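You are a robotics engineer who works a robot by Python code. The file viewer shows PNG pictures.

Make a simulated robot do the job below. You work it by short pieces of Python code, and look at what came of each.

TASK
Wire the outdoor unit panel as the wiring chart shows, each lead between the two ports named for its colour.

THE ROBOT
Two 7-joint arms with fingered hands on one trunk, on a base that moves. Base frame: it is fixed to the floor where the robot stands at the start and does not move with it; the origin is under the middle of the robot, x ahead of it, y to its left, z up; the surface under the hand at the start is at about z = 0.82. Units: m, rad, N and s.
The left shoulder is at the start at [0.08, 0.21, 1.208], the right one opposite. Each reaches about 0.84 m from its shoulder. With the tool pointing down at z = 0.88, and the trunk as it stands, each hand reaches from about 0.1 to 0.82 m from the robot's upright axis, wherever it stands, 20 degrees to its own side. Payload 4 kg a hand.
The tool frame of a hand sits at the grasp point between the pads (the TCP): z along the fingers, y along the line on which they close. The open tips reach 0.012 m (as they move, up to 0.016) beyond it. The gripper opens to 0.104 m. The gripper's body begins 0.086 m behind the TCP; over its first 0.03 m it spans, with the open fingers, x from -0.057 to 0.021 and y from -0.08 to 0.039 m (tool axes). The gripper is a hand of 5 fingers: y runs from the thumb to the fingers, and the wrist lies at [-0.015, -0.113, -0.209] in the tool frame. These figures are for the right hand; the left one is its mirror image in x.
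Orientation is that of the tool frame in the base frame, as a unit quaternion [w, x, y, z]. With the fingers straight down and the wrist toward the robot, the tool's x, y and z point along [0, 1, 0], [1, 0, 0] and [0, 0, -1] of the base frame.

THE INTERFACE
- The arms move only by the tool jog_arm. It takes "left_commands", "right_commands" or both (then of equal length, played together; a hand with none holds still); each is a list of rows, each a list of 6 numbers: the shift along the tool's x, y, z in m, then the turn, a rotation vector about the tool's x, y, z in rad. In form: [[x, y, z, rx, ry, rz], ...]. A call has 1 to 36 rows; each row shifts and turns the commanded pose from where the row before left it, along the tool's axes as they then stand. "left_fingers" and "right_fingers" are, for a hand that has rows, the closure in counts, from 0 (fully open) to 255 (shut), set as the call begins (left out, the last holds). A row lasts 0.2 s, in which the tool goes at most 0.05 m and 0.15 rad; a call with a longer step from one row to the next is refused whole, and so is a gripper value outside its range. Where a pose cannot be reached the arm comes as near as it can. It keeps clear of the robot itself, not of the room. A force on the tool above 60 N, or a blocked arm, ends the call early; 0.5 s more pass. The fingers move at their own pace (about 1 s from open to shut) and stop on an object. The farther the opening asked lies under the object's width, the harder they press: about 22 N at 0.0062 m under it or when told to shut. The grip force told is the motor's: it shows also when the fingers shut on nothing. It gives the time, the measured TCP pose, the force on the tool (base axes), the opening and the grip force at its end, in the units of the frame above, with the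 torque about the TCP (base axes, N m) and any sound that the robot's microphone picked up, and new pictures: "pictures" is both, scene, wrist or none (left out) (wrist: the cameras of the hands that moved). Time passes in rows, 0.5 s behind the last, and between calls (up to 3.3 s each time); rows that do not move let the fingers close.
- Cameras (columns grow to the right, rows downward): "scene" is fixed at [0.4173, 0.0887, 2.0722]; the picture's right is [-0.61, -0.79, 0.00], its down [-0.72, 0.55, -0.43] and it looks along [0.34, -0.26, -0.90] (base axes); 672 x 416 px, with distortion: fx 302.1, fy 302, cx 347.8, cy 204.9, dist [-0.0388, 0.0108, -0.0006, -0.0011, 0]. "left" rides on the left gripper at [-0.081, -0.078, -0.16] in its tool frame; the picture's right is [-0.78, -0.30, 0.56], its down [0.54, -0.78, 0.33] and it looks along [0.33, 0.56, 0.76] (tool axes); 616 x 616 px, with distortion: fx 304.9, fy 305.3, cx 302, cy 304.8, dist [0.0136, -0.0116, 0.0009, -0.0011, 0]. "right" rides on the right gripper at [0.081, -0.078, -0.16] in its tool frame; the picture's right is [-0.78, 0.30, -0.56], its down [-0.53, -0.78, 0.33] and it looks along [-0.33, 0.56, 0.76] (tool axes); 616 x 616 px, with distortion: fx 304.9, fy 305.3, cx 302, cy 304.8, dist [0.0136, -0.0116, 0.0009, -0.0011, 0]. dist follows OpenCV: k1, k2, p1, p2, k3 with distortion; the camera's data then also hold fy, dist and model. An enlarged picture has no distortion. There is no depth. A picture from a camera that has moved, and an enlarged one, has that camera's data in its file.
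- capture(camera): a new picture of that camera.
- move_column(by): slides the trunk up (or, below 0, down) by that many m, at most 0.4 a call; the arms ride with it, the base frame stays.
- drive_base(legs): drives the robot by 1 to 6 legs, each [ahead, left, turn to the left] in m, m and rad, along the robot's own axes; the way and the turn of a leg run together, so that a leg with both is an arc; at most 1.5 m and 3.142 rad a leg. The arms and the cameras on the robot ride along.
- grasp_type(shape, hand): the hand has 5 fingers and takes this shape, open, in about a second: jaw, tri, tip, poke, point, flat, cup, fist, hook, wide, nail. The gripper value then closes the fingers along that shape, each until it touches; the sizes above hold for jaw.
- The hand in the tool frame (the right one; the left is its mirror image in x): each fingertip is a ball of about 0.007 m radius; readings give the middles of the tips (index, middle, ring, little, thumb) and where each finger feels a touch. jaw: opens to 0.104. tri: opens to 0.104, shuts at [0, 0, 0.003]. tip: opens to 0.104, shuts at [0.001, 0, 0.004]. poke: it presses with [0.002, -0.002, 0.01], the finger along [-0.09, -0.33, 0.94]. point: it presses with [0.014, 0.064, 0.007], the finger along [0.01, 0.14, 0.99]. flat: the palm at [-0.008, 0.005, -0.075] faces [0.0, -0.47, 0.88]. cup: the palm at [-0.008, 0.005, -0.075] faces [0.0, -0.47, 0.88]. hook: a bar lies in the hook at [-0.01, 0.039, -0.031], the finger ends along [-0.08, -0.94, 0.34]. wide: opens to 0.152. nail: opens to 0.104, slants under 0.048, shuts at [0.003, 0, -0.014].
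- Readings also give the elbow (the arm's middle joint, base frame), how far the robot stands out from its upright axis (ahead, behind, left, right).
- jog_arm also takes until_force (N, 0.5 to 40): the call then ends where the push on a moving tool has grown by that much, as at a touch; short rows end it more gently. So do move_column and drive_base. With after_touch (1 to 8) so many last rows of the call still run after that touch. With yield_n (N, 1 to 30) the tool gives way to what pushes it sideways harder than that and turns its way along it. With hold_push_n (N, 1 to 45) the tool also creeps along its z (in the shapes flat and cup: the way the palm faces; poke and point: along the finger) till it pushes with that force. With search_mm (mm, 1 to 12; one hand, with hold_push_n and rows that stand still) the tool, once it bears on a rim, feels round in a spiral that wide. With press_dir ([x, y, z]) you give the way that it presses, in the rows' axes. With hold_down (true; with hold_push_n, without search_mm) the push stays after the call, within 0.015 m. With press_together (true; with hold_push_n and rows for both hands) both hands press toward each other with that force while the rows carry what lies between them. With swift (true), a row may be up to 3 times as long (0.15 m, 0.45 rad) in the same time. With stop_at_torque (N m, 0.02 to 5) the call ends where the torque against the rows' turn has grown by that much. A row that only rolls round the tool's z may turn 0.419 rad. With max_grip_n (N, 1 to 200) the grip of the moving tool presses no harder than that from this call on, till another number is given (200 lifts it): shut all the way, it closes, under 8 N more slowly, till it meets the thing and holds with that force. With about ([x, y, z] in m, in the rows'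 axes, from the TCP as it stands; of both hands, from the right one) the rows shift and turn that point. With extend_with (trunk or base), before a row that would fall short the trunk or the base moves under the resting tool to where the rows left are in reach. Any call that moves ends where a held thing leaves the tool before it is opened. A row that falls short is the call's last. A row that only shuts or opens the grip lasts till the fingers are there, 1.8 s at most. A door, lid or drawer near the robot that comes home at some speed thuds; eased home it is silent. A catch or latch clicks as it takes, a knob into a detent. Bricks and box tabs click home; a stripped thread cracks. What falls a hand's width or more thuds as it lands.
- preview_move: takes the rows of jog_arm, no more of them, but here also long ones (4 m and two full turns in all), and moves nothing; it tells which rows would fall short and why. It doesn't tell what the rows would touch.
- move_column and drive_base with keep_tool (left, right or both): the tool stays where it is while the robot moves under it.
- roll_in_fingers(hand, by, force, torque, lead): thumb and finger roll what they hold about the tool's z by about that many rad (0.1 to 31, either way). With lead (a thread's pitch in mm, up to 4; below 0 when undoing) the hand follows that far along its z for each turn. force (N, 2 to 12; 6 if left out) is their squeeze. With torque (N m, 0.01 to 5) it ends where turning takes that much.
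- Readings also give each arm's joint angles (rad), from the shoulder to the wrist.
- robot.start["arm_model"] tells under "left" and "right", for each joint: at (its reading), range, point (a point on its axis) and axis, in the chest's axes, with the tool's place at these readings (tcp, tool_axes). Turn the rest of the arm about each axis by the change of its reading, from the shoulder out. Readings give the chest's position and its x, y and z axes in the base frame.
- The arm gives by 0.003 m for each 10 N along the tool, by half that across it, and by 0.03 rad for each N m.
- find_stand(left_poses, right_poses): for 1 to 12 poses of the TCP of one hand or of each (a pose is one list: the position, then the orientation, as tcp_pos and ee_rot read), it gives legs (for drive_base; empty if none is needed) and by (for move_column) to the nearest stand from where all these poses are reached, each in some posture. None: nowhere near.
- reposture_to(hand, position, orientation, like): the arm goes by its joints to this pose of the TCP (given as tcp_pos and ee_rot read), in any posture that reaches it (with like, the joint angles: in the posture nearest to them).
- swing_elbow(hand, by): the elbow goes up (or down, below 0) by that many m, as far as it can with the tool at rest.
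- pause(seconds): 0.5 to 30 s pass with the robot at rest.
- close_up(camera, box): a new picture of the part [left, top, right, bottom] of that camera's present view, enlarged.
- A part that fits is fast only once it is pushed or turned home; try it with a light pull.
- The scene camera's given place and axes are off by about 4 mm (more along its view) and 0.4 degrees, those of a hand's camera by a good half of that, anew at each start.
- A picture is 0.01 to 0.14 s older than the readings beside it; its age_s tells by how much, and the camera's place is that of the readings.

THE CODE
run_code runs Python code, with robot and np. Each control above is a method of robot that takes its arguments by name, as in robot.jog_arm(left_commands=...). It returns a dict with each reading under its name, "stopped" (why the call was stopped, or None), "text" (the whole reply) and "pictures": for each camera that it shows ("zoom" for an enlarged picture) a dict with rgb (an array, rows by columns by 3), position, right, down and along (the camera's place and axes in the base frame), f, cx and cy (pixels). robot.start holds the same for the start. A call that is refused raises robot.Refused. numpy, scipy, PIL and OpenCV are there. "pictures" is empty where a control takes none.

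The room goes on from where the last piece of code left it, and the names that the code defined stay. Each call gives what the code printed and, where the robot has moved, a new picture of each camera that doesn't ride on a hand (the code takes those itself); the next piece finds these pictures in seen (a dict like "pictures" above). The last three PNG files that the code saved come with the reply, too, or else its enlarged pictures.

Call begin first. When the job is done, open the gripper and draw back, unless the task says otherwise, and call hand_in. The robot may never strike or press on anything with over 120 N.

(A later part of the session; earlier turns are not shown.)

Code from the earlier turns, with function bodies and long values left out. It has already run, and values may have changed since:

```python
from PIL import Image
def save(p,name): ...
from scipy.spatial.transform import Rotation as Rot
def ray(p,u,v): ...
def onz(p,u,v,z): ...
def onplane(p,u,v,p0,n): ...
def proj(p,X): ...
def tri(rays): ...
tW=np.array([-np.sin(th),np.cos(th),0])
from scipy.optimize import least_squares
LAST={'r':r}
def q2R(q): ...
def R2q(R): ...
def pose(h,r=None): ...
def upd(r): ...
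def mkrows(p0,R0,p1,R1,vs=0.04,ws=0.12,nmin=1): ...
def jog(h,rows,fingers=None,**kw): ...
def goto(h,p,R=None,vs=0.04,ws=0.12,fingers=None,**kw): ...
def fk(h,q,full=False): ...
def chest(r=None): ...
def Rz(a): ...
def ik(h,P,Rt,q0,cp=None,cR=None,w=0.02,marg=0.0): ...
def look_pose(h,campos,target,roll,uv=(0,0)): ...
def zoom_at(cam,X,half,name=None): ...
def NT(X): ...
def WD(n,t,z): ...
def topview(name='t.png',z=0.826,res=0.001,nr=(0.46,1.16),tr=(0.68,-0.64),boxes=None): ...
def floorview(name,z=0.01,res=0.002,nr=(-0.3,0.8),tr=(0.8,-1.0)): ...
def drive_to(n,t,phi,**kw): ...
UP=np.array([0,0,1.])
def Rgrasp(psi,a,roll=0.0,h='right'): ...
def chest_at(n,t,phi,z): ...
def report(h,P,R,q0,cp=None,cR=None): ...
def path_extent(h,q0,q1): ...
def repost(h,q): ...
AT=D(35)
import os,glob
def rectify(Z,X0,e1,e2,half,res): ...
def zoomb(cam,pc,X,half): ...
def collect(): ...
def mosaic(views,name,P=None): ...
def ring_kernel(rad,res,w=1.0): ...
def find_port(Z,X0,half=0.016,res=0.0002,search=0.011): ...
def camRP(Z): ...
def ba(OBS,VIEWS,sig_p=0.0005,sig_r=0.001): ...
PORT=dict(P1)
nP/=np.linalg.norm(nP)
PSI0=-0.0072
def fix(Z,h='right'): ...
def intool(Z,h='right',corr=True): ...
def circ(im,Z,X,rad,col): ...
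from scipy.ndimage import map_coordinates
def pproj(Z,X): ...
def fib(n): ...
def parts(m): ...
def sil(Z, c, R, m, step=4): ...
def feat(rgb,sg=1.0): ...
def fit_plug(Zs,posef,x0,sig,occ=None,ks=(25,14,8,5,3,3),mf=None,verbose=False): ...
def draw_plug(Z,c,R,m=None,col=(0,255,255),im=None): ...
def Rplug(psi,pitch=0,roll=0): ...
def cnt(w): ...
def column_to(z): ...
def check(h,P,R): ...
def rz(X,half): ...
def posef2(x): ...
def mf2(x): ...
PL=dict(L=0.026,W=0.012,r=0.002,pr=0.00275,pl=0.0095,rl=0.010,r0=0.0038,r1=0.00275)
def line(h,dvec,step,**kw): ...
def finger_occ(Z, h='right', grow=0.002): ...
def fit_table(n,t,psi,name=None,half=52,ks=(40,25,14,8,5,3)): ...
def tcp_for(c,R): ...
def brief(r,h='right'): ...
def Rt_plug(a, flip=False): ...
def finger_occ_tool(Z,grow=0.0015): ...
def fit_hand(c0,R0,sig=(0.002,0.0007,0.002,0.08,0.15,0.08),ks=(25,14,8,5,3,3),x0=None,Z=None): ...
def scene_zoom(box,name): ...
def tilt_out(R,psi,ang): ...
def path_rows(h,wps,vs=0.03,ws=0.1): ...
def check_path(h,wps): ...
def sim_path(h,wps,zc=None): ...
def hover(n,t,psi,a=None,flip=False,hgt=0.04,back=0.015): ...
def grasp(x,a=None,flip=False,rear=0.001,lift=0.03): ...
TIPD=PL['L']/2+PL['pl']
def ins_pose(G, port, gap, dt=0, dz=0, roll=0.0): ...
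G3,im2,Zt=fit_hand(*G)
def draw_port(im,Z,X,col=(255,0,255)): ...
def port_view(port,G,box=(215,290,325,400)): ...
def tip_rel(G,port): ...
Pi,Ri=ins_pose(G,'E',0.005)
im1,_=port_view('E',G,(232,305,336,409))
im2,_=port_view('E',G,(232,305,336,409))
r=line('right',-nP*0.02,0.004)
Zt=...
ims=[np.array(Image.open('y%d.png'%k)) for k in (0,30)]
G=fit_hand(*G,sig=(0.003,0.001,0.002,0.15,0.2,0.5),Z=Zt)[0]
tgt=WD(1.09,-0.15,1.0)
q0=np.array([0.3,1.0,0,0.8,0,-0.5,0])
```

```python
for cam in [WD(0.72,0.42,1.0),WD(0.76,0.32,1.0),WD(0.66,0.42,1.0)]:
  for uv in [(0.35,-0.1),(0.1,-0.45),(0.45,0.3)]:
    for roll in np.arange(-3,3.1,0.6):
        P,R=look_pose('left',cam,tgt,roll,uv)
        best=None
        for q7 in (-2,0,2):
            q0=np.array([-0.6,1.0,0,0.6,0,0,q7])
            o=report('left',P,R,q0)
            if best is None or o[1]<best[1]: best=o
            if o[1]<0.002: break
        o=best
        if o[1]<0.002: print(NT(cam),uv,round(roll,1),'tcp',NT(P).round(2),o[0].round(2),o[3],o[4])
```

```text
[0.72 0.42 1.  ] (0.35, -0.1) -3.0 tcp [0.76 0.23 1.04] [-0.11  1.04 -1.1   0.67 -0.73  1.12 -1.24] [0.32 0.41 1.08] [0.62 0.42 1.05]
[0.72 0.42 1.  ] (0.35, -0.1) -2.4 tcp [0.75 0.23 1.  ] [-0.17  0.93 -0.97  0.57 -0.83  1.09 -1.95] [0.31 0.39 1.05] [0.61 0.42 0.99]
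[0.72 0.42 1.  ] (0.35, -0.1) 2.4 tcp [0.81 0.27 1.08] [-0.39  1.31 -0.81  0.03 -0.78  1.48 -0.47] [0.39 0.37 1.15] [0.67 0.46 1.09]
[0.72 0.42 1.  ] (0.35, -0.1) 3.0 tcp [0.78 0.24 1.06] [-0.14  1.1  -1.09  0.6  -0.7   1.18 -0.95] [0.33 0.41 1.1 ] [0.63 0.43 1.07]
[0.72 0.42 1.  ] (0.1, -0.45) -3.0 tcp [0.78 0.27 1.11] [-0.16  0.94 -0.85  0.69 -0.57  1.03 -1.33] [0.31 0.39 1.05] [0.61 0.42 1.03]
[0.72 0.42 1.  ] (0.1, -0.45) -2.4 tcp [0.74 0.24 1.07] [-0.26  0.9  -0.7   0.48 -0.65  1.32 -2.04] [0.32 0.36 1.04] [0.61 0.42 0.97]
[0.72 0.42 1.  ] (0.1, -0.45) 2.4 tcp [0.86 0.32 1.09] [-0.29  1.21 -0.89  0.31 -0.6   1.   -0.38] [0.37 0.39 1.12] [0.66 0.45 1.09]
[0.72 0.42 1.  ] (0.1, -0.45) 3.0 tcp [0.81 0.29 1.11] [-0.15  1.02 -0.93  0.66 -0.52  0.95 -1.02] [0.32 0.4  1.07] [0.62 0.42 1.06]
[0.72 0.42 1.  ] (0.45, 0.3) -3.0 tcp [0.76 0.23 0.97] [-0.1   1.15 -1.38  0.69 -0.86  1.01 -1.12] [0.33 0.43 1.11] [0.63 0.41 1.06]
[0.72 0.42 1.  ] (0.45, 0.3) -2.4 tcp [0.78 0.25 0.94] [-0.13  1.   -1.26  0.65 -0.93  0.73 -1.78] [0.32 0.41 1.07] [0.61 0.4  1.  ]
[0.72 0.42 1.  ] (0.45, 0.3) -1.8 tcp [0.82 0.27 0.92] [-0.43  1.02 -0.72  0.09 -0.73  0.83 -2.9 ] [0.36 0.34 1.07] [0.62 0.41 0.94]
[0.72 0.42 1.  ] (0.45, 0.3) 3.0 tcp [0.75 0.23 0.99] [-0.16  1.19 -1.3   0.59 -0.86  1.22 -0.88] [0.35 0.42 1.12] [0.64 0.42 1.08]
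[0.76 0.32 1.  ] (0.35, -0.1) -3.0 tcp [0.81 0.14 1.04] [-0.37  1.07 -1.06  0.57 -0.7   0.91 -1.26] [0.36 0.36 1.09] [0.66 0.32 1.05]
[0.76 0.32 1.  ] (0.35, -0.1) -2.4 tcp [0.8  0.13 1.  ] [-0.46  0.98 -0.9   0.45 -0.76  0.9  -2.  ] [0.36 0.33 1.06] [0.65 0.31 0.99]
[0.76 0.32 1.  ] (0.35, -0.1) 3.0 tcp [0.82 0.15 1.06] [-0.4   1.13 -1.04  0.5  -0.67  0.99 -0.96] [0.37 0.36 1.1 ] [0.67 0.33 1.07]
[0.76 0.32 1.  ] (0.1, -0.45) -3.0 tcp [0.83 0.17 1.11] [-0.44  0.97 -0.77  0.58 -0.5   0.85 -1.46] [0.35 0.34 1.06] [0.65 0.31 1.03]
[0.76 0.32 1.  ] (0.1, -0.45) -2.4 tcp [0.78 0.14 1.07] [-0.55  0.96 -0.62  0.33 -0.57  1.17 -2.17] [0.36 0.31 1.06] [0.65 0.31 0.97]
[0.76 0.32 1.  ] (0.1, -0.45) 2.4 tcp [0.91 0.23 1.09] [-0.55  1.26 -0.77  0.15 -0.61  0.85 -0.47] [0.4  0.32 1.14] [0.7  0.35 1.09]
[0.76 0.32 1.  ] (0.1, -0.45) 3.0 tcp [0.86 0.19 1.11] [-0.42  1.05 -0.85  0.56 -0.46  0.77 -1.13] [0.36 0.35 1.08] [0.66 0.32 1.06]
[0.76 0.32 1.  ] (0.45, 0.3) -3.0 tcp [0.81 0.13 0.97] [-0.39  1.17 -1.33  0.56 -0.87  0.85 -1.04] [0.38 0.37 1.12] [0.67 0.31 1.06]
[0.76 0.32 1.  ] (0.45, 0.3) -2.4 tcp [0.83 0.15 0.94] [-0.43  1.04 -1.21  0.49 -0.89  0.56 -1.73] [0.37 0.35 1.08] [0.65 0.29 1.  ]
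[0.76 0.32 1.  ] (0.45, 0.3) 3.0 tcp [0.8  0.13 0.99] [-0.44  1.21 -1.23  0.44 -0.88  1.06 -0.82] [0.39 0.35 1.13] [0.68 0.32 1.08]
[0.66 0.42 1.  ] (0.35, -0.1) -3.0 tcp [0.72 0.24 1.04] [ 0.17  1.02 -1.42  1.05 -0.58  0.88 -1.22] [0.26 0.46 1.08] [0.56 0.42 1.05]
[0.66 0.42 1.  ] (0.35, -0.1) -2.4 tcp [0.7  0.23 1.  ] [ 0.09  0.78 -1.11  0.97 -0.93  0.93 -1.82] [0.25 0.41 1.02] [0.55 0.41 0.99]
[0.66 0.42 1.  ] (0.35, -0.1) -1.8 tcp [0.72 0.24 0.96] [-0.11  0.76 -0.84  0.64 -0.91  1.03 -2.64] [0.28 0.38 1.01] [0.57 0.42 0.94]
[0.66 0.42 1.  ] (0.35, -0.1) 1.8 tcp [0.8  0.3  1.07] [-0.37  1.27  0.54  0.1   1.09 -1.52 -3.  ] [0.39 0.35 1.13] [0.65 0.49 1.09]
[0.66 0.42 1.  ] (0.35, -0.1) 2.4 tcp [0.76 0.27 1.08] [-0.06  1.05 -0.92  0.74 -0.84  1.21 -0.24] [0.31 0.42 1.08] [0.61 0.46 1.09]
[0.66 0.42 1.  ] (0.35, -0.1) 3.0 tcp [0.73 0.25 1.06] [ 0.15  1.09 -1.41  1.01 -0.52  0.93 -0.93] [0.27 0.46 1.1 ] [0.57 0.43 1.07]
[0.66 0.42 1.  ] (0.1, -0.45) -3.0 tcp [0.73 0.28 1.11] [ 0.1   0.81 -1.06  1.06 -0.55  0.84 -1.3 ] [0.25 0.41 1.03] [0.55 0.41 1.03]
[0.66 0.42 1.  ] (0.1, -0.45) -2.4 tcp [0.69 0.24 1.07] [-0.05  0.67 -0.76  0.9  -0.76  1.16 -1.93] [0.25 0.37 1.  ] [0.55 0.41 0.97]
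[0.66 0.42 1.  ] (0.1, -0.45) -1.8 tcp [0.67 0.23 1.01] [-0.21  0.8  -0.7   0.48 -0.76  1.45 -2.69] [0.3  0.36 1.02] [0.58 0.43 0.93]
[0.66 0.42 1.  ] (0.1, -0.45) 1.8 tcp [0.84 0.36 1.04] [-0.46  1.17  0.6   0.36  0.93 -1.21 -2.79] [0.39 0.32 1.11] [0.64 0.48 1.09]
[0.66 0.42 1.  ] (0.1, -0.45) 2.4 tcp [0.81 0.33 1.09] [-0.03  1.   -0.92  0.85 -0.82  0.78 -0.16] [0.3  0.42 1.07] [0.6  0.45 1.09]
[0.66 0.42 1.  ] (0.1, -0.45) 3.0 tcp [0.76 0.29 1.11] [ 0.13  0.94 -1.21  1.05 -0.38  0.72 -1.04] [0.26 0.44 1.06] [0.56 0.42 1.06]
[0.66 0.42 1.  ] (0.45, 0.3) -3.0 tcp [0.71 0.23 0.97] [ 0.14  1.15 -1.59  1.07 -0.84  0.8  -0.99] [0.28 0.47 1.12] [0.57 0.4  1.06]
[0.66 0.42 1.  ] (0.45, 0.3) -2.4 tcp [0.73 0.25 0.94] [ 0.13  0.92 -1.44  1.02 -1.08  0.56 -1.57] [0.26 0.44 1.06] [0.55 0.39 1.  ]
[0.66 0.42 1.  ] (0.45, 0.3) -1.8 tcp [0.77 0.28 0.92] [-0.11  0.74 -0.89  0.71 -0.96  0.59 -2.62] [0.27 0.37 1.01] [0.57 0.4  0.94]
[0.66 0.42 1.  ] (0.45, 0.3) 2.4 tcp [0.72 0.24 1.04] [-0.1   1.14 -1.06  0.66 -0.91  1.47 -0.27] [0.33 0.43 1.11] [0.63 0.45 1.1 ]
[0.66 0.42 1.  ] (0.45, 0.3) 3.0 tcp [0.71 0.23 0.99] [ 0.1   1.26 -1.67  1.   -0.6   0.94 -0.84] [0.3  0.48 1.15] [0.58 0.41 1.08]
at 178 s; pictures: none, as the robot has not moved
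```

```python
upd(robot.grasp_type(shape='fist',hand='left'))
PobsL,RobsL=look_pose('left',WD(0.72,0.44,1.0),WD(1.09,-0.15,1.02),3.0,(0.1,-0.45))
o=report('left',PobsL,RobsL,np.array([-0.15,1.02,-0.93,0.66,-0.52,0.95,-1.02])); print(o); qobs=o[0]
qa=np.array(LAST['r']['left_joint angles'])
q1=np.array([0.0,-0.3,-0.1,2.35,0.0,-0.9,0.0]); q2=np.array([-0.1,0.2,-0.5,2.2,-0.3,0.0,-0.5]); q3=np.array([0.0,0.7,-0.9,1.45,-0.45,0.6,-0.9])
for a,b in [(qa,q1),(q1,q2),(q2,q3),(q3,qobs)]: print(path_extent('left',a,b).round(2)[::2])
```

```text
(array([-0.1435,  1.0386, -0.9096,  0.5923, -0.4958,  1.0389, -1.0255]), np.float64(0.0), np.float64(0.0), array([0.33, 0.4 , 1.08]), array([0.62, 0.45, 1.05]))
[[ 0.33  0.38  0.69 -0.    0.13  1.    0.21  0.31  0.89]
 [ 0.36  0.41  0.75  0.01  0.13  0.99  0.24  0.32  0.93]
 [ 0.39  0.43  0.81  0.02  0.14  0.98  0.25  0.33  0.98]
 [ 0.41  0.44  0.87  0.03  0.15  0.97  0.26  0.34  1.03]
 [ 0.42  0.45  0.93  0.05  0.16  0.97  0.26  0.34  1.07]
 [ 0.42  0.45  0.99  0.06  0.17  0.96  0.25  0.33  1.12]]
[[0.42 0.45 0.99 0.06 0.17 0.96 0.25 0.33 1.12]
 [0.46 0.45 1.05 0.07 0.19 0.95 0.27 0.33 1.12]
 [0.5  0.45 1.12 0.09 0.21 0.94 0.3  0.32 1.14]
 [0.53 0.42 1.19 0.12 0.23 0.94 0.32 0.32 1.15]
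 [0.54 0.38 1.26 0.14 0.25 0.94 0.34 0.3  1.16]
 [0.54 0.33 1.32 0.16 0.27 0.94 0.35 0.29 1.17]]
[[0.54 0.33 1.32 0.16 0.27 0.94 0.35 0.29 1.17]
 [0.58 0.3  1.32 0.18 0.3  0.95 0.39 0.29 1.16]
 [0.61 0.28 1.31 0.2  0.32 0.96 0.43 0.3  1.15]
 [0.64 0.25 1.29 0.22 0.34 0.97 0.47 0.3  1.14]
 [0.67 0.23 1.27 0.24 0.36 0.99 0.5  0.31 1.12]
 [0.69 0.22 1.24 0.25 0.38 1.   0.53 0.33 1.11]]
[[0.69 0.22 1.24 0.25 0.38 1.   0.53 0.33 1.11]
 [0.72 0.23 1.21 0.27 0.39 1.02 0.55 0.35 1.09]
 [0.75 0.24 1.18 0.28 0.4  1.03 0.58 0.37 1.08]
 [0.78 0.26 1.16 0.3  0.4  1.05 0.6  0.39 1.07]
 [0.79 0.28 1.13 0.31 0.4  1.06 0.61 0.42 1.06]
 [0.81 0.31 1.12 0.33 0.4  1.08 0.62 0.45 1.05]]
at 180 s; pictures: scene
```

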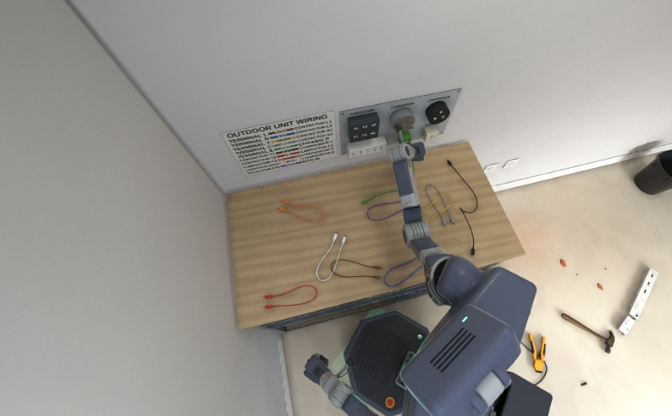

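```python
QL=[q1,q2,q3,qobs]
for q in QL: repost('left',q)
pcL=robot.capture(camera='left')['pictures']['left']; save(np.rot90(pcL['rgb'],2).copy(),'a.png')
ZL=zoomb('left',pcL,PORT['E']-nP*0.02,25)
im=draw_port(ZL['rgb'].copy(),ZL,PORT['E']); p,R=pose('right'); draw_plug(ZL,p+R@G[0],R@G[1],im=im)
save(np.hstack([np.rot90(ZL['rgb'],2),np.rot90(im,2)]),'b.png'); print(ZL['f'])
```

```text
None [-0.037, -0.307, -0.079, 2.36, -0.01, -0.901, 0.017] [0.0515 0.169  0.9619] [0.4178 0.4458 0.9884]
None [0.527, 1.513, -1.868, 2.21, -1.143, -1.358, 1.173] [0.1905 0.5393 1.2313] [0.5393 0.3298 1.3184]
None [0.115, 1.539, -1.993, 1.471, 1.382, 1.007, -1.962] [0.3052 0.4891 1.2354] [0.6935 0.2181 1.2437]
None [-0.131, 1.031, -0.927, 0.613, -0.489, 1.03, -1.026] [0.323  0.407  1.0759] [0.807  0.3096 1.1108]
3759.5
at 195 s; pictures: scene, a.png, b.png
```

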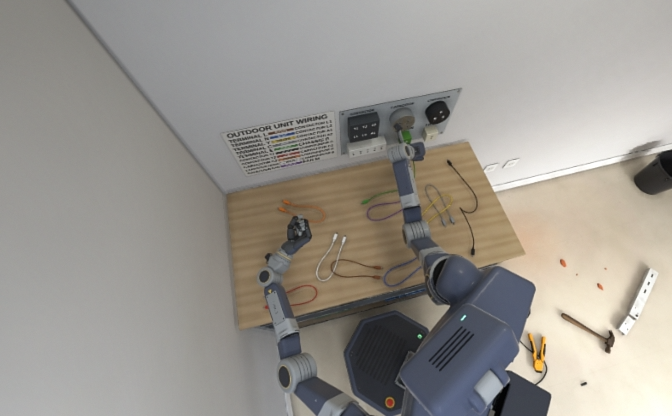

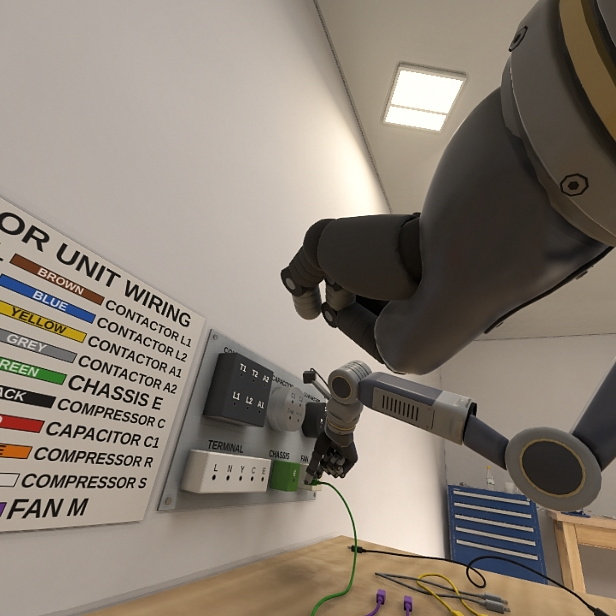

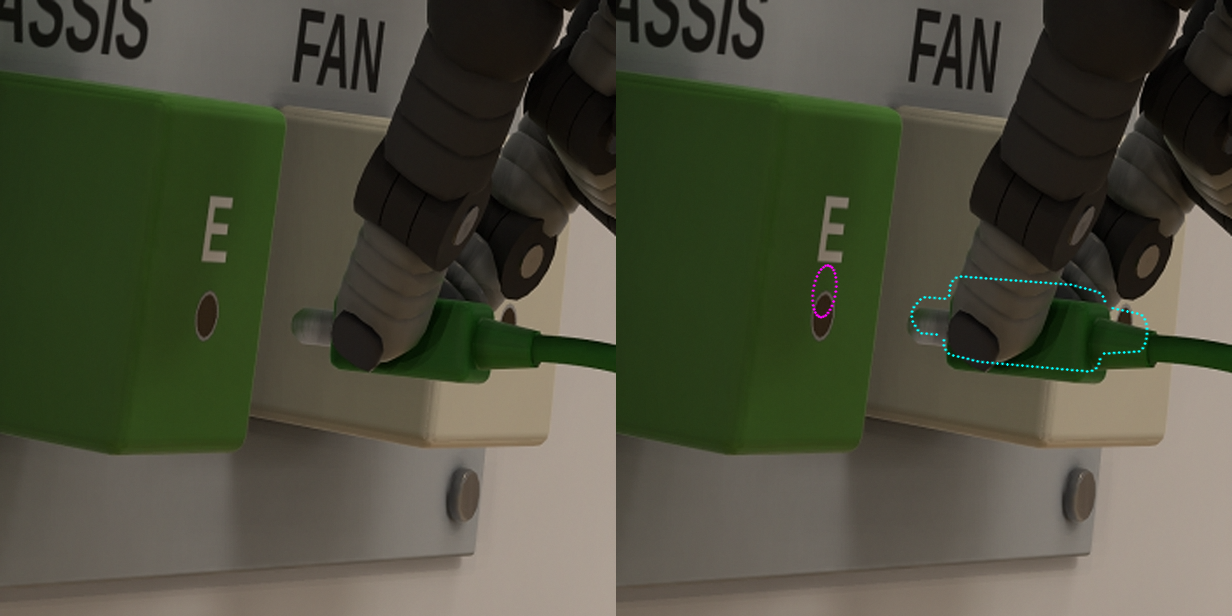

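```python
def register(Z,port,mode,search=0.008):
    X,s=find_port(Z,PORT[port],half=search+0.006,search=search)
    Z=dict(Z); o=Z['position']
    d1=(X-o)/np.linalg.norm(X-o); d0=(PORT[port]-o); L=np.linalg.norm(d0); d0=d0/L
    if mode=='rot':
        Q=Rot.from_rotvec(np.cross(d1,d0)).as_matrix()
        for k in ('right','down','along'): Z[k]=Q@Z[k]
    else: Z['position']=o+(d0-d1)*L
    return Z,s,np.linalg.norm(d0-d1)*L
QLcorr=[np.eye(3)]
def lfix(Z):
    Z=dict(Z)
    for k in ('right','down','along'): Z[k]=QLcorr[0]@np.array(Z[k])
    return Z
def grab2(port,X=None):
    ZR=fix(robot.close_up(camera='right',box=[222,298,332,408])['pictures']['zoom'])
    pcL=robot.capture(camera='left')['pictures']['left']
    X=PORT[port]-nP*0.018 if X is None else X
    dist=(X-pcL['position'])@pcL['along']
    ZL=lfix(zoomb('left',lfix(pcL),X,max(20,304.9*0.045/dist)))
    return ZR,ZL
def measure(port,G,name='a.png',ks=(20,12,8,5,3,3)):
    ZR,ZL=grab2(port)
    ZR,sR,eR=register(ZR,port,'shift',0.006); ZL0=ZL; ZL,sL,eL=register(ZL,port,'rot',0.009)
    p,R=pose('right'); c0=p+R@G[0]; R0=R@G[1]
    pf=lambda x:(c0+R0@x[:3],R0@Rot.from_rotvec(x[3:6]).as_matrix())
    occ=[finger_occ_tool(intool(ZR)),finger_occ(ZL,grow=0.0015)]
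    x,qq=fit_plug([ZR,ZL],pf,np.zeros(6),(0.003,0.003,0.003,0.15,0.15,0.15),occ=occ,ks=ks)
    c,Rp=pf(x); d=c+Rp[:,0]*TIPD-PORT[port]; ax=Rp[:,0]
    tip=np.array([d@nP,d@tW,d[2]]); ang=np.array([np.arctan2(ax@tW,ax@nP)-PSI0,np.arcsin(ax[2])])
    ims=[draw_plug(Z,c,Rp,im=draw_port(Z['rgb'].copy(),Z,PORT[port])) for Z in (ZR,ZL)]
    im=np.hstack([ims[0],np.rot90(ims[1],2)])
    if name: save(im,name)
    Gn=(R.T@(c-p),R.T@Rp)
    print(port,'tip n,t,z mm',(tip*1000).round(1),'yaw,pitch',np.rad2deg(ang).round(1),'q %.2f ringR %.2f/%.1f ringL %.2f/%.1f'%(qq,sR,eR*1000,sL,eL*1000),'c_tool',(Gn[0]*1000).round(1))
    return dict(tip=tip,ang=ang,G=Gn,q=qq,c=c,R=Rp,im=im,sR=sR,sL=sL,ZL=ZL,ZL0=ZL0,ZR=ZR)
def correct(m,gap,rot=True,gain=1.0):
    # relative move that brings the tip to `gap` before the port and the axis onto the normal
    p,R=pose('right'); ax=m['R'][:,0]; tipw=m['c']+ax*TIPD
    Q=np.eye(3)
    if rot:
        v=np.cross(ax,nP); Q=Rot.from_rotvec(v*gain).as_matrix()
    dt=(-gap-m['tip'][0])*nP-gain*(m['tip'][1]*tW+m['tip'][2]*UP)
    p1=tipw+dt+Q@(p-tipw)
    return jog('right',mkrows(p,R,p1,Q@R,0.004,0.04,2))
m=measure('E',G)
Zc,Z0=m['ZL'],m['ZL0']; QLcorr[0]=camRP(Zc)[0]@camRP(Z0)[0].T@QLcorr[0]
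```

```text
E tip n,t,z mm [-18.1  -3.6   0.9] yaw,pitch [-8.3 -3.1] q 0.55 ringR 0.65/0.9 ringL 0.72/3.7 c_tool [-0.1  0.9  5.5]
at 195 s; pictures: a.png
```

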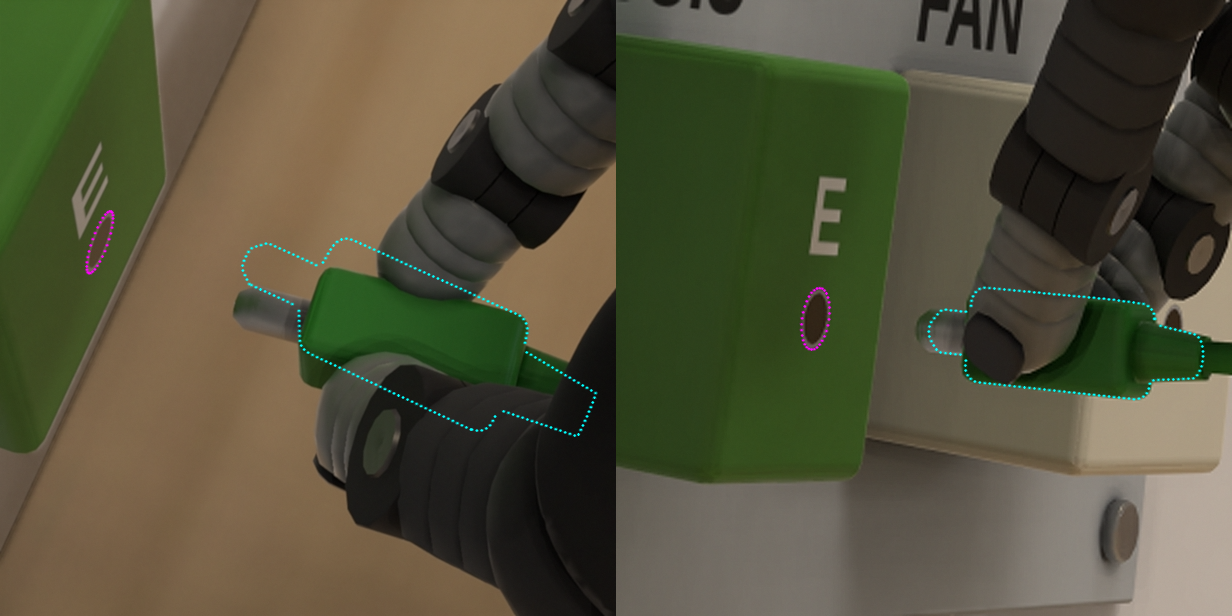

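```python
import io,contextlib
def fit_hand_ms(G,yaws=(0,0.12,-0.12,0.25,-0.25),Z=None,quiet=False):
    if Z is None: Z=robot.close_up(camera='right',box=[232,305,336,409])['pictures']['zoom']
    Zi=intool(Z); occ=finger_occ_tool(Zi); c0,R0=G
    pf=lambda x:(c0+R0@x[:3],R0@Rot.from_rotvec(x[3:6]).as_matrix())
    best=None
    for yw in yaws:
        x,qq=fit_plug([Zi],pf,np.array([0,0,0,0,0,yw]),(0.002,0.001,0.0015,0.12,0.1,0.2),occ=[occ],ks=(20,12,8,5,3))
        if best is None or qq>best[1]+0.02: best=(x,qq)
        if qq>0.93: break
    x,qq=best; Gn=pf(x); rv=np.rad2deg(Rot.from_matrix(Rt_plug(AT).T@Gn[1]).as_rotvec())
    if not quiet: print('hand: c',(Gn[0]*1000).round(1),'roll,pitch(dn),yaw',rv.round(1),'q %.2f'%qq)
    return Gn,draw_plug(Zi,*Gn),qq
ims=[]
for i in range(8):
    r=upd(robot.pause(seconds=0.7))
    G,im,qq=fit_hand_ms(G); ims.append(im[150:450,120:540])
    print(r['clock'],r['right_gripper_width'],r['right_gripper_force'],r['right_fingertips'][0],r['right_fingertips'][4])
save(np.vstack([np.hstack(ims[:4]),np.hstack(ims[4:])]),'a.png')
```

```text
hand: c [-1.6  1.9  7.7] roll,pitch(dn),yaw [-0.6 -1.9  2.5] q 0.99
195.7 0.0081 9.9 [0.0011, 0.0115, 0.004] [-0.0003, -0.0108, 0.0033]
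hand: c [-1.6  1.9  7.7] roll,pitch(dn),yaw [-0.2 -1.9  2.5] q 0.98
196.4 0.0081 9.8 [0.0011, 0.0115, 0.004] [-0.0003, -0.0108, 0.0033]
hand: c [-1.6  1.9  7.7] roll,pitch(dn),yaw [-0.2 -1.9  2.6] q 0.97
197.1 0.0081 9.5 [0.0011, 0.0115, 0.004] [-0.0003, -0.0108, 0.0033]
hand: c [-1.7  1.9  7.8] roll,pitch(dn),yaw [-0.1 -1.7  2.5] q 0.97
197.8 0.0081 9.6 [0.0011, 0.0115, 0.004] [-0.0003, -0.0108, 0.0033]
hand: c [-1.6  1.9  7.7] roll,pitch(dn),yaw [-0.3 -1.9  2.6] q 1.00
198.5 0.0081 10.0 [0.0011, 0.0115, 0.004] [-0.0003, -0.0108, 0.0033]
hand: c [-1.6  1.9  7.7] roll,pitch(dn),yaw [-0.2 -1.7  2.5] q 0.99
199.2 0.0081 9.6 [0.0011, 0.0115, 0.004] [-0.0003, -0.0108, 0.0033]
hand: c [-1.6  1.9  7.7] roll,pitch(dn),yaw [-0.3 -1.8  2.5] q 0.98
199.9 0.0081 9.8 [0.0011, 0.0115, 0.004] [-0.0003, -0.0108, 0.0033]
hand: c [-1.7  1.9  7.8] roll,pitch(dn),yaw [-0.2 -2.   2.6] q 0.98
200.6 0.0081 9.4 [0.0011, 0.0115, 0.004] [-0.0003, -0.0108, 0.0033]
at 201 s; pictures: scene, a.png
```

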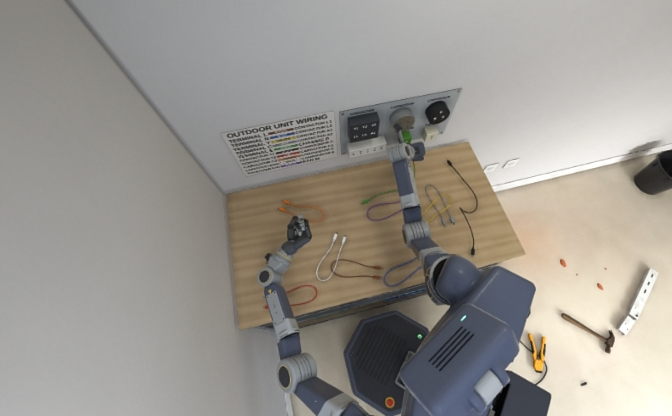

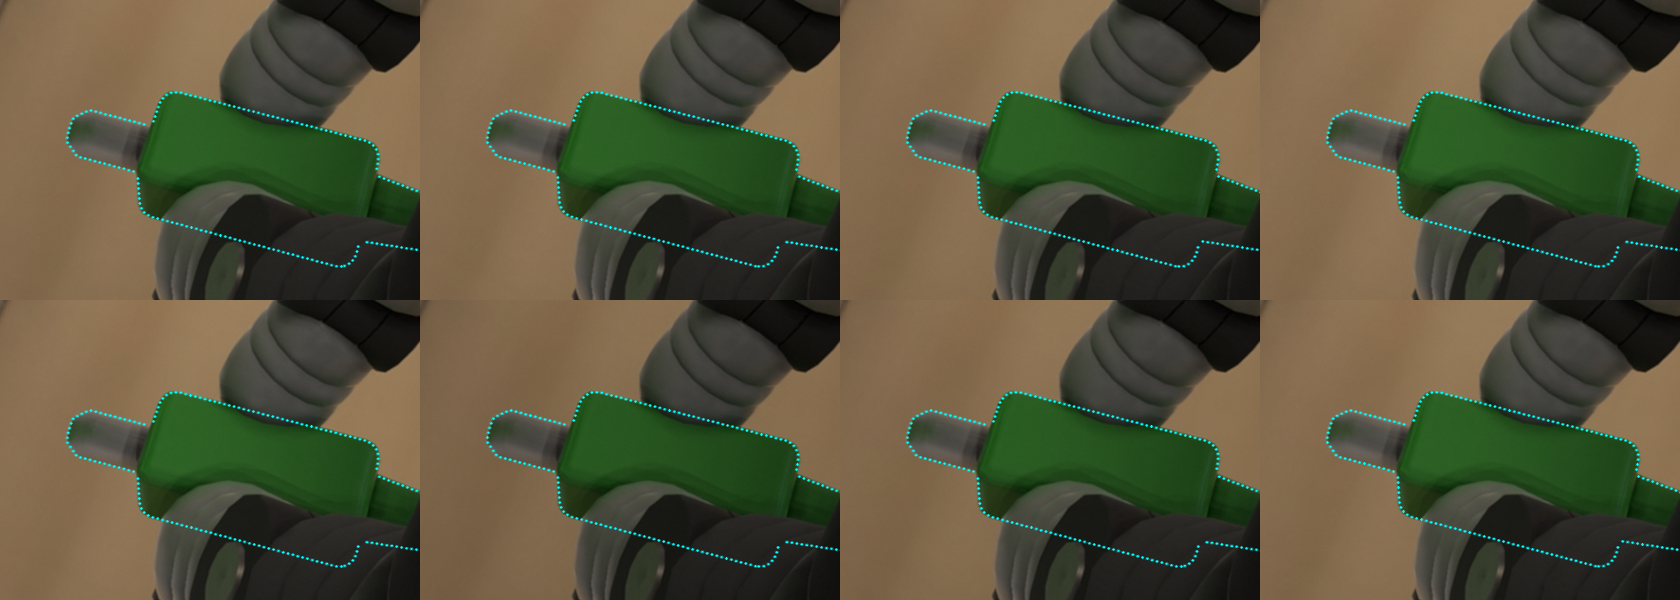

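```python
def meas(port,name='a.png'):
    global G
    g,_,qq=fit_hand_ms(G,quiet=True)
    m=measure(port,g,name); 
    if m['q']>0.7: G=m['G']
    return m
m=meas('E'); im0=m['im']
for gap in (0.006,0.004):
    r=correct(m,gap); upd(robot.pause(seconds=0.7)); m=meas('E')
save(np.vstack([im0,m['im']]),'a.png')
```

```text
E tip n,t,z mm [-18.9   2.6   1.2] yaw,pitch [ 2.2 -2.9] q 0.84 ringR 0.64/0.8 ringL 0.73/0.0 c_tool [-0.9 -1.1  4.8]
E tip n,t,z mm [-6.8 -0.1  0.2] yaw,pitch [ 0.4 -0.4] q 0.79 ringR 0.55/1.3 ringL 0.64/0.0 c_tool [-0.6 -0.3  5.2]
E tip n,t,z mm [-3.4 -0.1  0.1] yaw,pitch [-0.2  0.5] q 0.76 ringR 0.48/0.9 ringL 0.62/0.1 c_tool [-1.9  0.6  5.9]
at 204 s; pictures: scene, a.png
```

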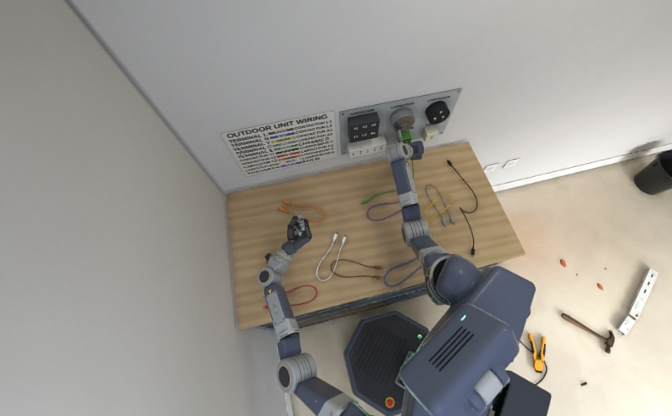

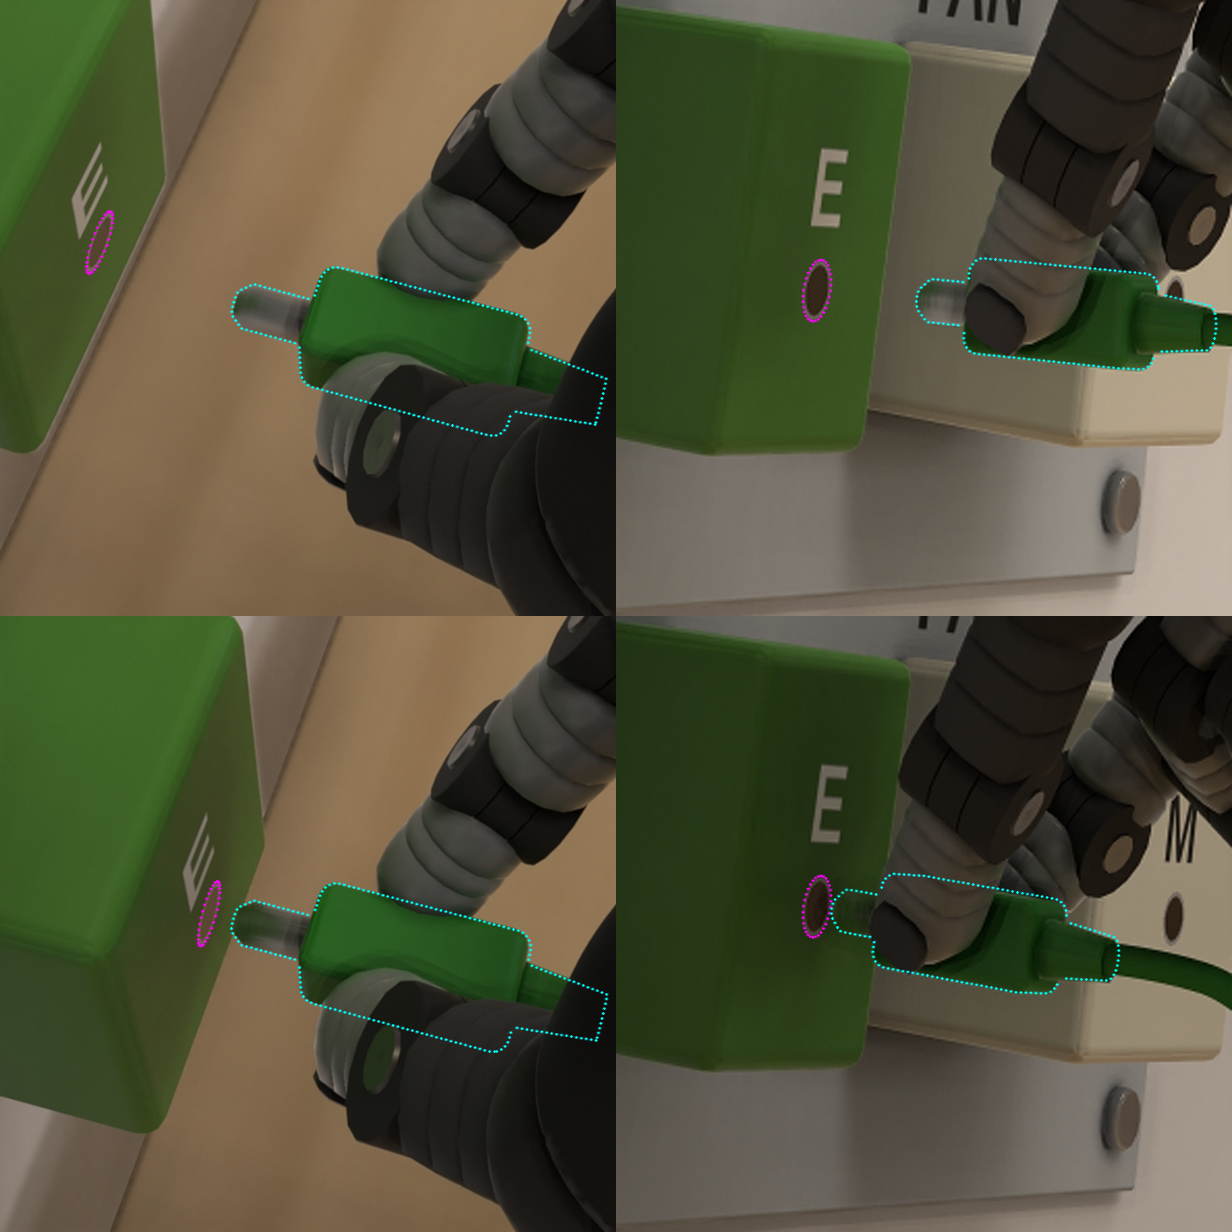

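```python
def look2(port,name='a.png'):
    ZR,ZL=grab2(port); im=np.hstack([ZR['rgb'],np.rot90(ZL['rgb'],2)])
    if name: save(im,name)
    return im
r=line('right',nP*0.007,0.0007,until_force=3); brief(r); print(tip_rel(G,'E').round(1))
im0=look2('E')
```

```text
STOPPED: stopped in row 10 (right hand): the force on the tool changed by as much as was asked; the commanded pose now lies on the row's line, as far along as the tool got
tcp [ 1.0679 -0.2115  0.9657] F [-2.7 -0.8 -0.3] w 0.0076 gf 17.2 tips [0.003, 0.01, 0.0037] [-0.0003, -0.0108, 0.0033] touch [[0.0022, 0.0056, 0.0038], None, None, None, [0.0007, -0.0062, 0.0028]] []
[ 2.  -1.1 -0.5]
at 207 s; pictures: scene, a.png
```

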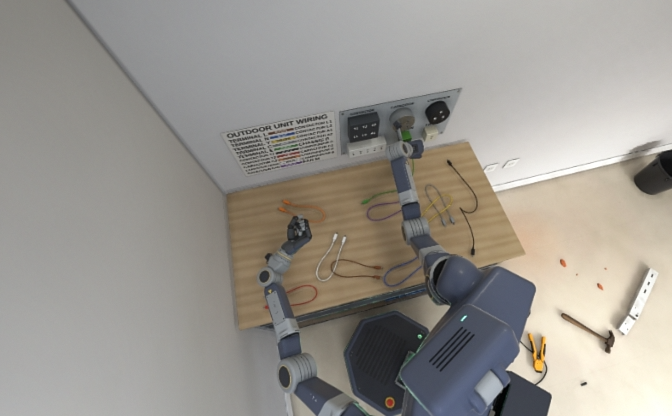

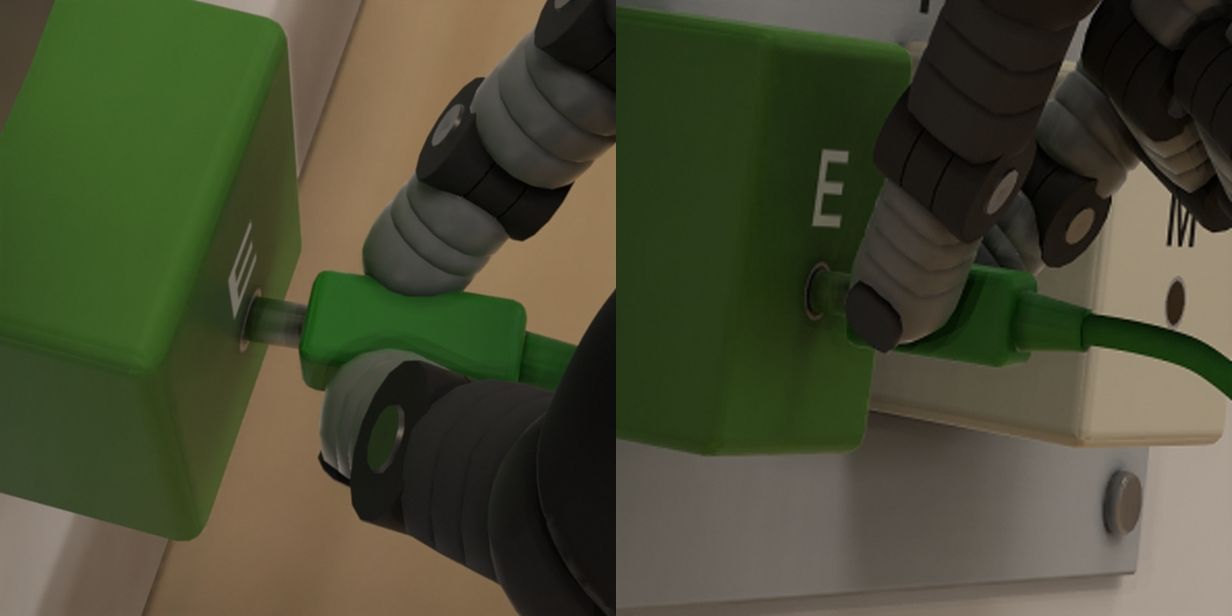

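```python
def inhole(port,name=None):
    global G
    g,_,qq=fit_hand_ms(G,quiet=True,yaws=(0,0.1,-0.1))
    ZR,ZL=grab2(port)
    p,R=pose('right'); c0=p+R@g[0]; R0=R@g[1]
    # joint fit; the right picture is tied to the in-hand fit by a free shift
    occ=[finger_occ(ZL,grow=0.0015)]
    face=PORT[port]
    pf=lambda x:(c0+x[:3],R0@Rot.from_rotvec(x[3:6]).as_matrix())
    x,q2=fit_plug([ZL],pf,np.zeros(6),(0.001,0.001,0.002,0.02,0.06,0.005),occ=occ,ks=(14,8,5,3))
    c,Rp=pf(x); ax=Rp[:,0]; d=c+ax*TIPD-face
    ang=np.array([np.arctan2(ax@tW,ax@nP)-PSI0,np.arcsin(ax[2])])
    Zi=intool(ZR); im=np.hstack([draw_plug(Zi,*g),np.rot90(draw_plug(ZL,c,Rp),2)])
    if name: save(im,name)
    if qq>0.6: G=g
    r=LAST['r']
    print('depth %.1f (kin %.1f) yaw,pitch'%(d@nP*1000,tip_rel(g,port)[0]),np.rad2deg(ang).round(1),'q %.2f %.2f'%(qq,q2),'F',NT(r['right_wrist_force']).round(1),'gf',r['right_gripper_force'],[l for l in r['text'].split('\n') if 'click' in l or 'sound' in l or 'hear' in l])
    return dict(ang=ang,depth=d@nP,im=im,q=qq)
s_=inhole('E'); ims=[s_['im']]
r=line('right',tW*s_['ang'][0]*0.018+nP*0.0005,0.001); s_=inhole('E')
r=line('right',nP*0.003,0.0006,until_force=6); s_=inhole('E'); ims.append(s_['im'])
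save(np.vstack(ims),'a.png')
```

```text
depth 9.6 (kin 3.0) yaw,pitch [ 4.4 -0.7] q 0.86 0.88 F [-2.7 -0.8 -0.3] gf 17.2 []
depth 11.1 (kin 2.7) yaw,pitch [-2.5 -0.7] q 0.86 0.86 F [-2.9  0.1 -0.2] gf 22.0 []
depth 4.0 (kin 4.0) yaw,pitch [-8.3 -1.9] q 0.85 0.83 F [-5.1 -0.6  0.5] gf 22.2 []
at 209 s; pictures: scene, a.png
```

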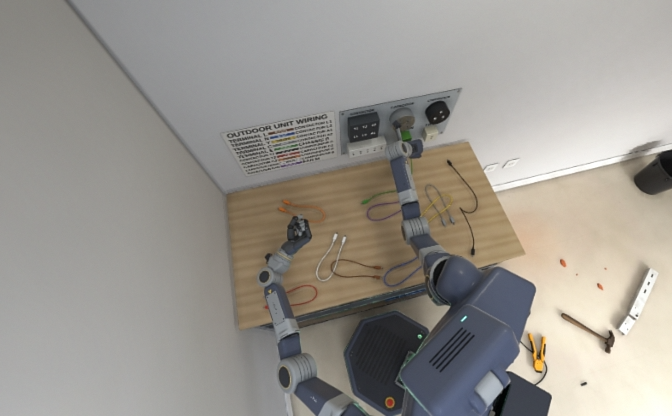

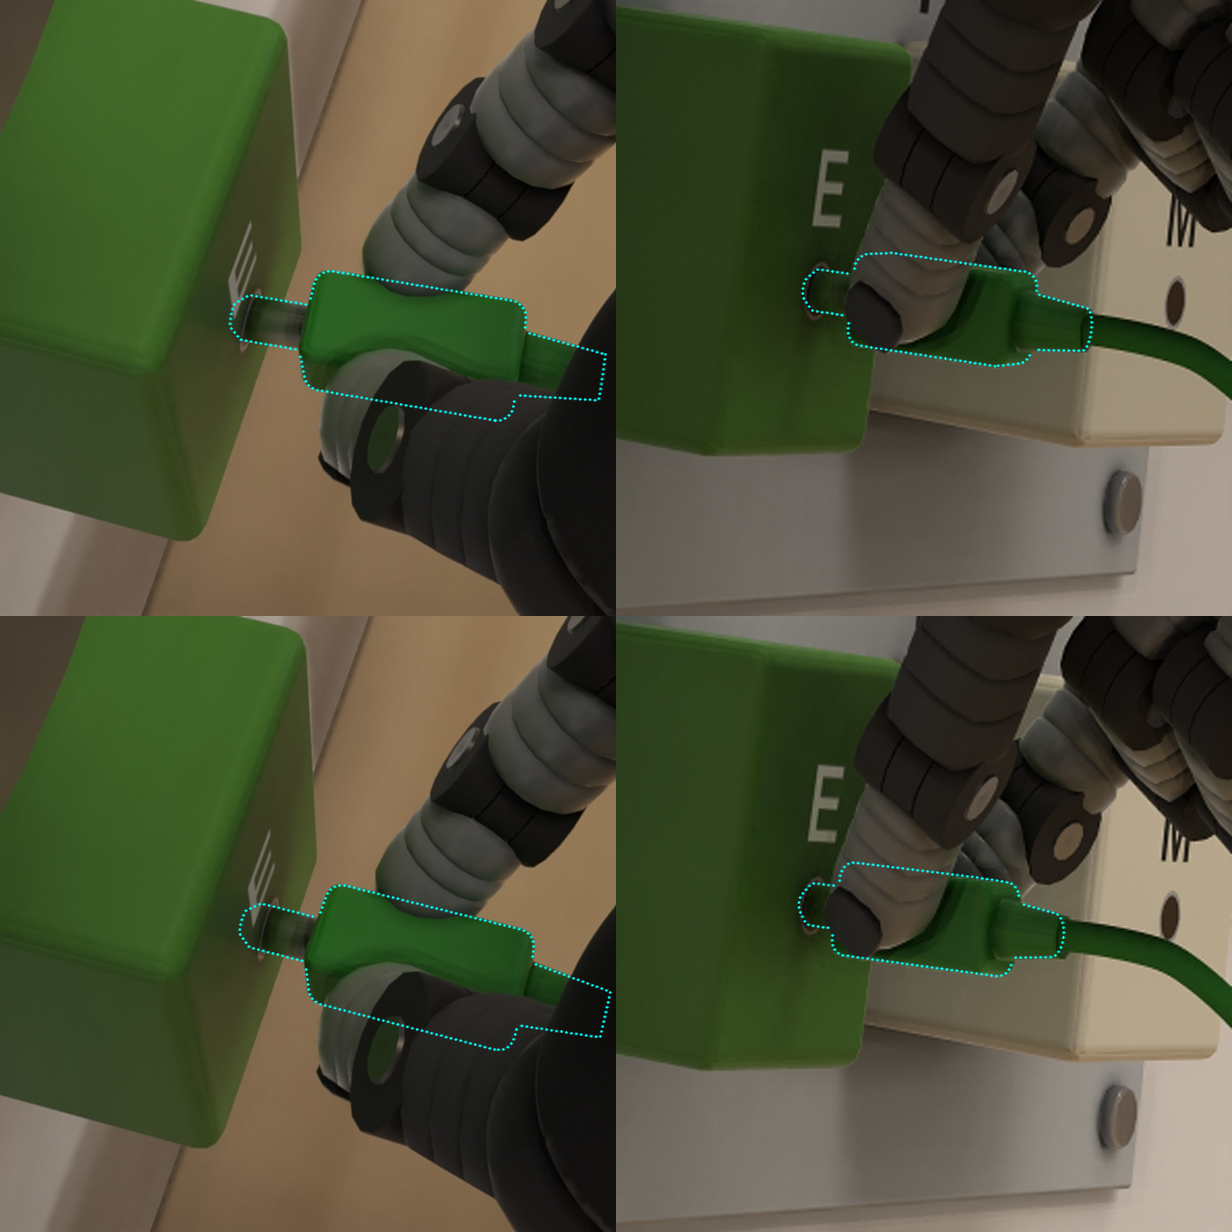

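```python
def fit_multi(Zs,posef,x0,sig,occ,ks=(14,8,5,3,3),xs=None,hide=None):
    Fs=[feat(Z['rgb']) for Z in Zs]; x0=np.array(x0,float); x=x0.copy() if xs is None else np.array(xs,float); sig=np.array(sig,float); P=parts(PL)
    for K in ks:
        data=[]
        for zi,(Z,F) in enumerate(zip(Zs,Fs)):
            c,R=posef(x,zi); S,_=sil(Z,c,R,PL); H,Wd=F.shape[:2]
            S=S[(S[:,4]>2)&(S[:,4]<Wd-3)&(S[:,5]>2)&(S[:,5]<H-3)]
            S=S[~occ[zi][S[:,5].astype(int),S[:,4].astype(int)]]
            X=np.zeros((len(S),3))
            for k in range(3):
                i=S[:,0]==k; s=S[i,3:4]; X[i]=P[k][S[i,1].astype(int)]*(1-s)+P[k][S[i,2].astype(int)]*s
            if hide is not None:
                keep=((c+X@R.T)-hide)@nP<-0.0005; keep|=S[:,0]!=1; S=S[keep]; X=X[keep]
            ds=np.arange(-K-1,K+1.01,0.5); U=S[:,4,None]+ds*S[:,6,None]; V=S[:,5,None]+ds*S[:,7,None]
            pr=np.stack([map_coordinates(F[...,i],[V,U],order=1,mode='nearest') for i in range(3)],-1)
            g=np.linalg.norm(pr[:,4:]-pr[:,:-4],axis=-1); dd=ds[2:-2]
            g=g*(1-map_coordinates(occ[zi].astype(np.float32),[V[:,2:-2],U[:,2:-2]],order=0,mode='nearest'))
            j=(g*np.exp(-0.5*(dd/(1.2*K))**2)).argmax(1); gm=g[np.arange(len(S)),j]
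            w=np.clip(gm/0.25,0,1)*(gm>0.06)*np.where(S[:,0]==0,1,0.6)
            data.append((Z,S,X,S[:,4:6]+dd[j][:,None]*S[:,6:8],w))
        def f(x):
            out=[]
            for zi,(Z,S,X,tg,w) in enumerate(data):
                c,R=posef(x,zi); uv,_=pproj(Z,c+X@R.T); e=w*((uv-tg)*S[:,6:8]).sum(1); fs=max(1.0,K/4)
                out.append(np.sign(e)*fs*np.sqrt(np.log1p((e/fs)**2)))
            return np.r_[np.concatenate(out),3*(x-x0)/sig]
        x=least_squares(f,x,x_scale=sig,max_nfev=15).x
    e=f(x)[:-len(x)]; w=np.concatenate([d[4] for d in data])
    return x,float(np.mean((np.abs(e)<1.2*np.maximum(w,1e-3))&(w>0.2)))
def sounds(r): return [l for l in r['text'].split('\n') if any(k in l.lower() for k in ('click','sound','heard','thud','microph'))]
def inhole(port,name=None,quiet=False):
    global G
    g,_,qq=fit_hand_ms(G,quiet=True,yaws=(0,0.1,-0.1))
    ZR,ZL=grab2(port); p,R=pose('right'); face=PORT[port]
    Ztool=intool(ZR); Rc=camRP(ZR)[0]@camRP(Ztool)[0].T; pcam=ZR['position']-Rc@Ztool['position']
    c0=pcam+Rc@g[0]; R0=Rc@g[1]; d0=(c0+R0[:,0]*TIPD-face)@nP
    los=(face-ZR['position']); los/=np.linalg.norm(los); e1=np.cross(los,nP); e1/=np.linalg.norm(e1); e2=np.cross(los,e1)
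    def pf(x,v):
        Rp=Rplug(PSI0+x[1],x[2],x[3]); c=face+nP*x[0]+x[6]*tW+x[7]*UP-Rp[:,0]*TIPD
        return (c+x[4]*e1+x[5]*e2 if v==0 else c),Rp
    ax=R0[:,0]; roll=np.arcsin(R0[2,1]); yaw=np.arctan2(ax@tW,ax@nP)-PSI0
    xs=np.array([d0,yaw,0,roll,0,0,0,0]); dd=c0-pf(xs,0)[0]; xs[4:6]=dd@e1,dd@e2
    x,q2=fit_multi([ZR,ZL],pf,[d0,0,0,roll,0,0,0,0],(0.002,0.15,0.15,0.15,0.001,0.001,0.0003,0.0003),[finger_occ_tool(Ztool),finger_occ(ZL,grow=0.0015)],xs=xs,hide=face)
    im=np.hstack([draw_plug(ZR,*pf(x,0)),np.rot90(draw_plug(ZL,*pf(x,1)),2)])
    if name: save(im,name)
    c,Rp=pf(x,0)
    if q2>0.6: G=(Rc.T@(c-pcam),Rc.T@Rp)
    r=LAST['r']
    if not quiet: print('depth %.1f (kin %.1f) yaw,pitch,roll'%(x[0]*1000,d0*1000),np.rad2deg(x[1:4]).round(1),'sh',(x[4:]*1000).round(1),'q %.2f'%q2,'F',NT(r['right_wrist_force']).round(1),'gf',r['right_gripper_force'],sounds(r))
    return dict(ang=x[1:3],depth=x[0],im=im,q=q2)
s_=inhole('E','a.png')
```

```text
depth 3.9 (kin 4.1) yaw,pitch,roll [-1.1 -1.8  1.5] sh [-0.1  0.4 -0.   0.1] q 0.81 F [-5.1 -0.6  0.5] gf 22.2 []
at 209 s; pictures: a.png
```

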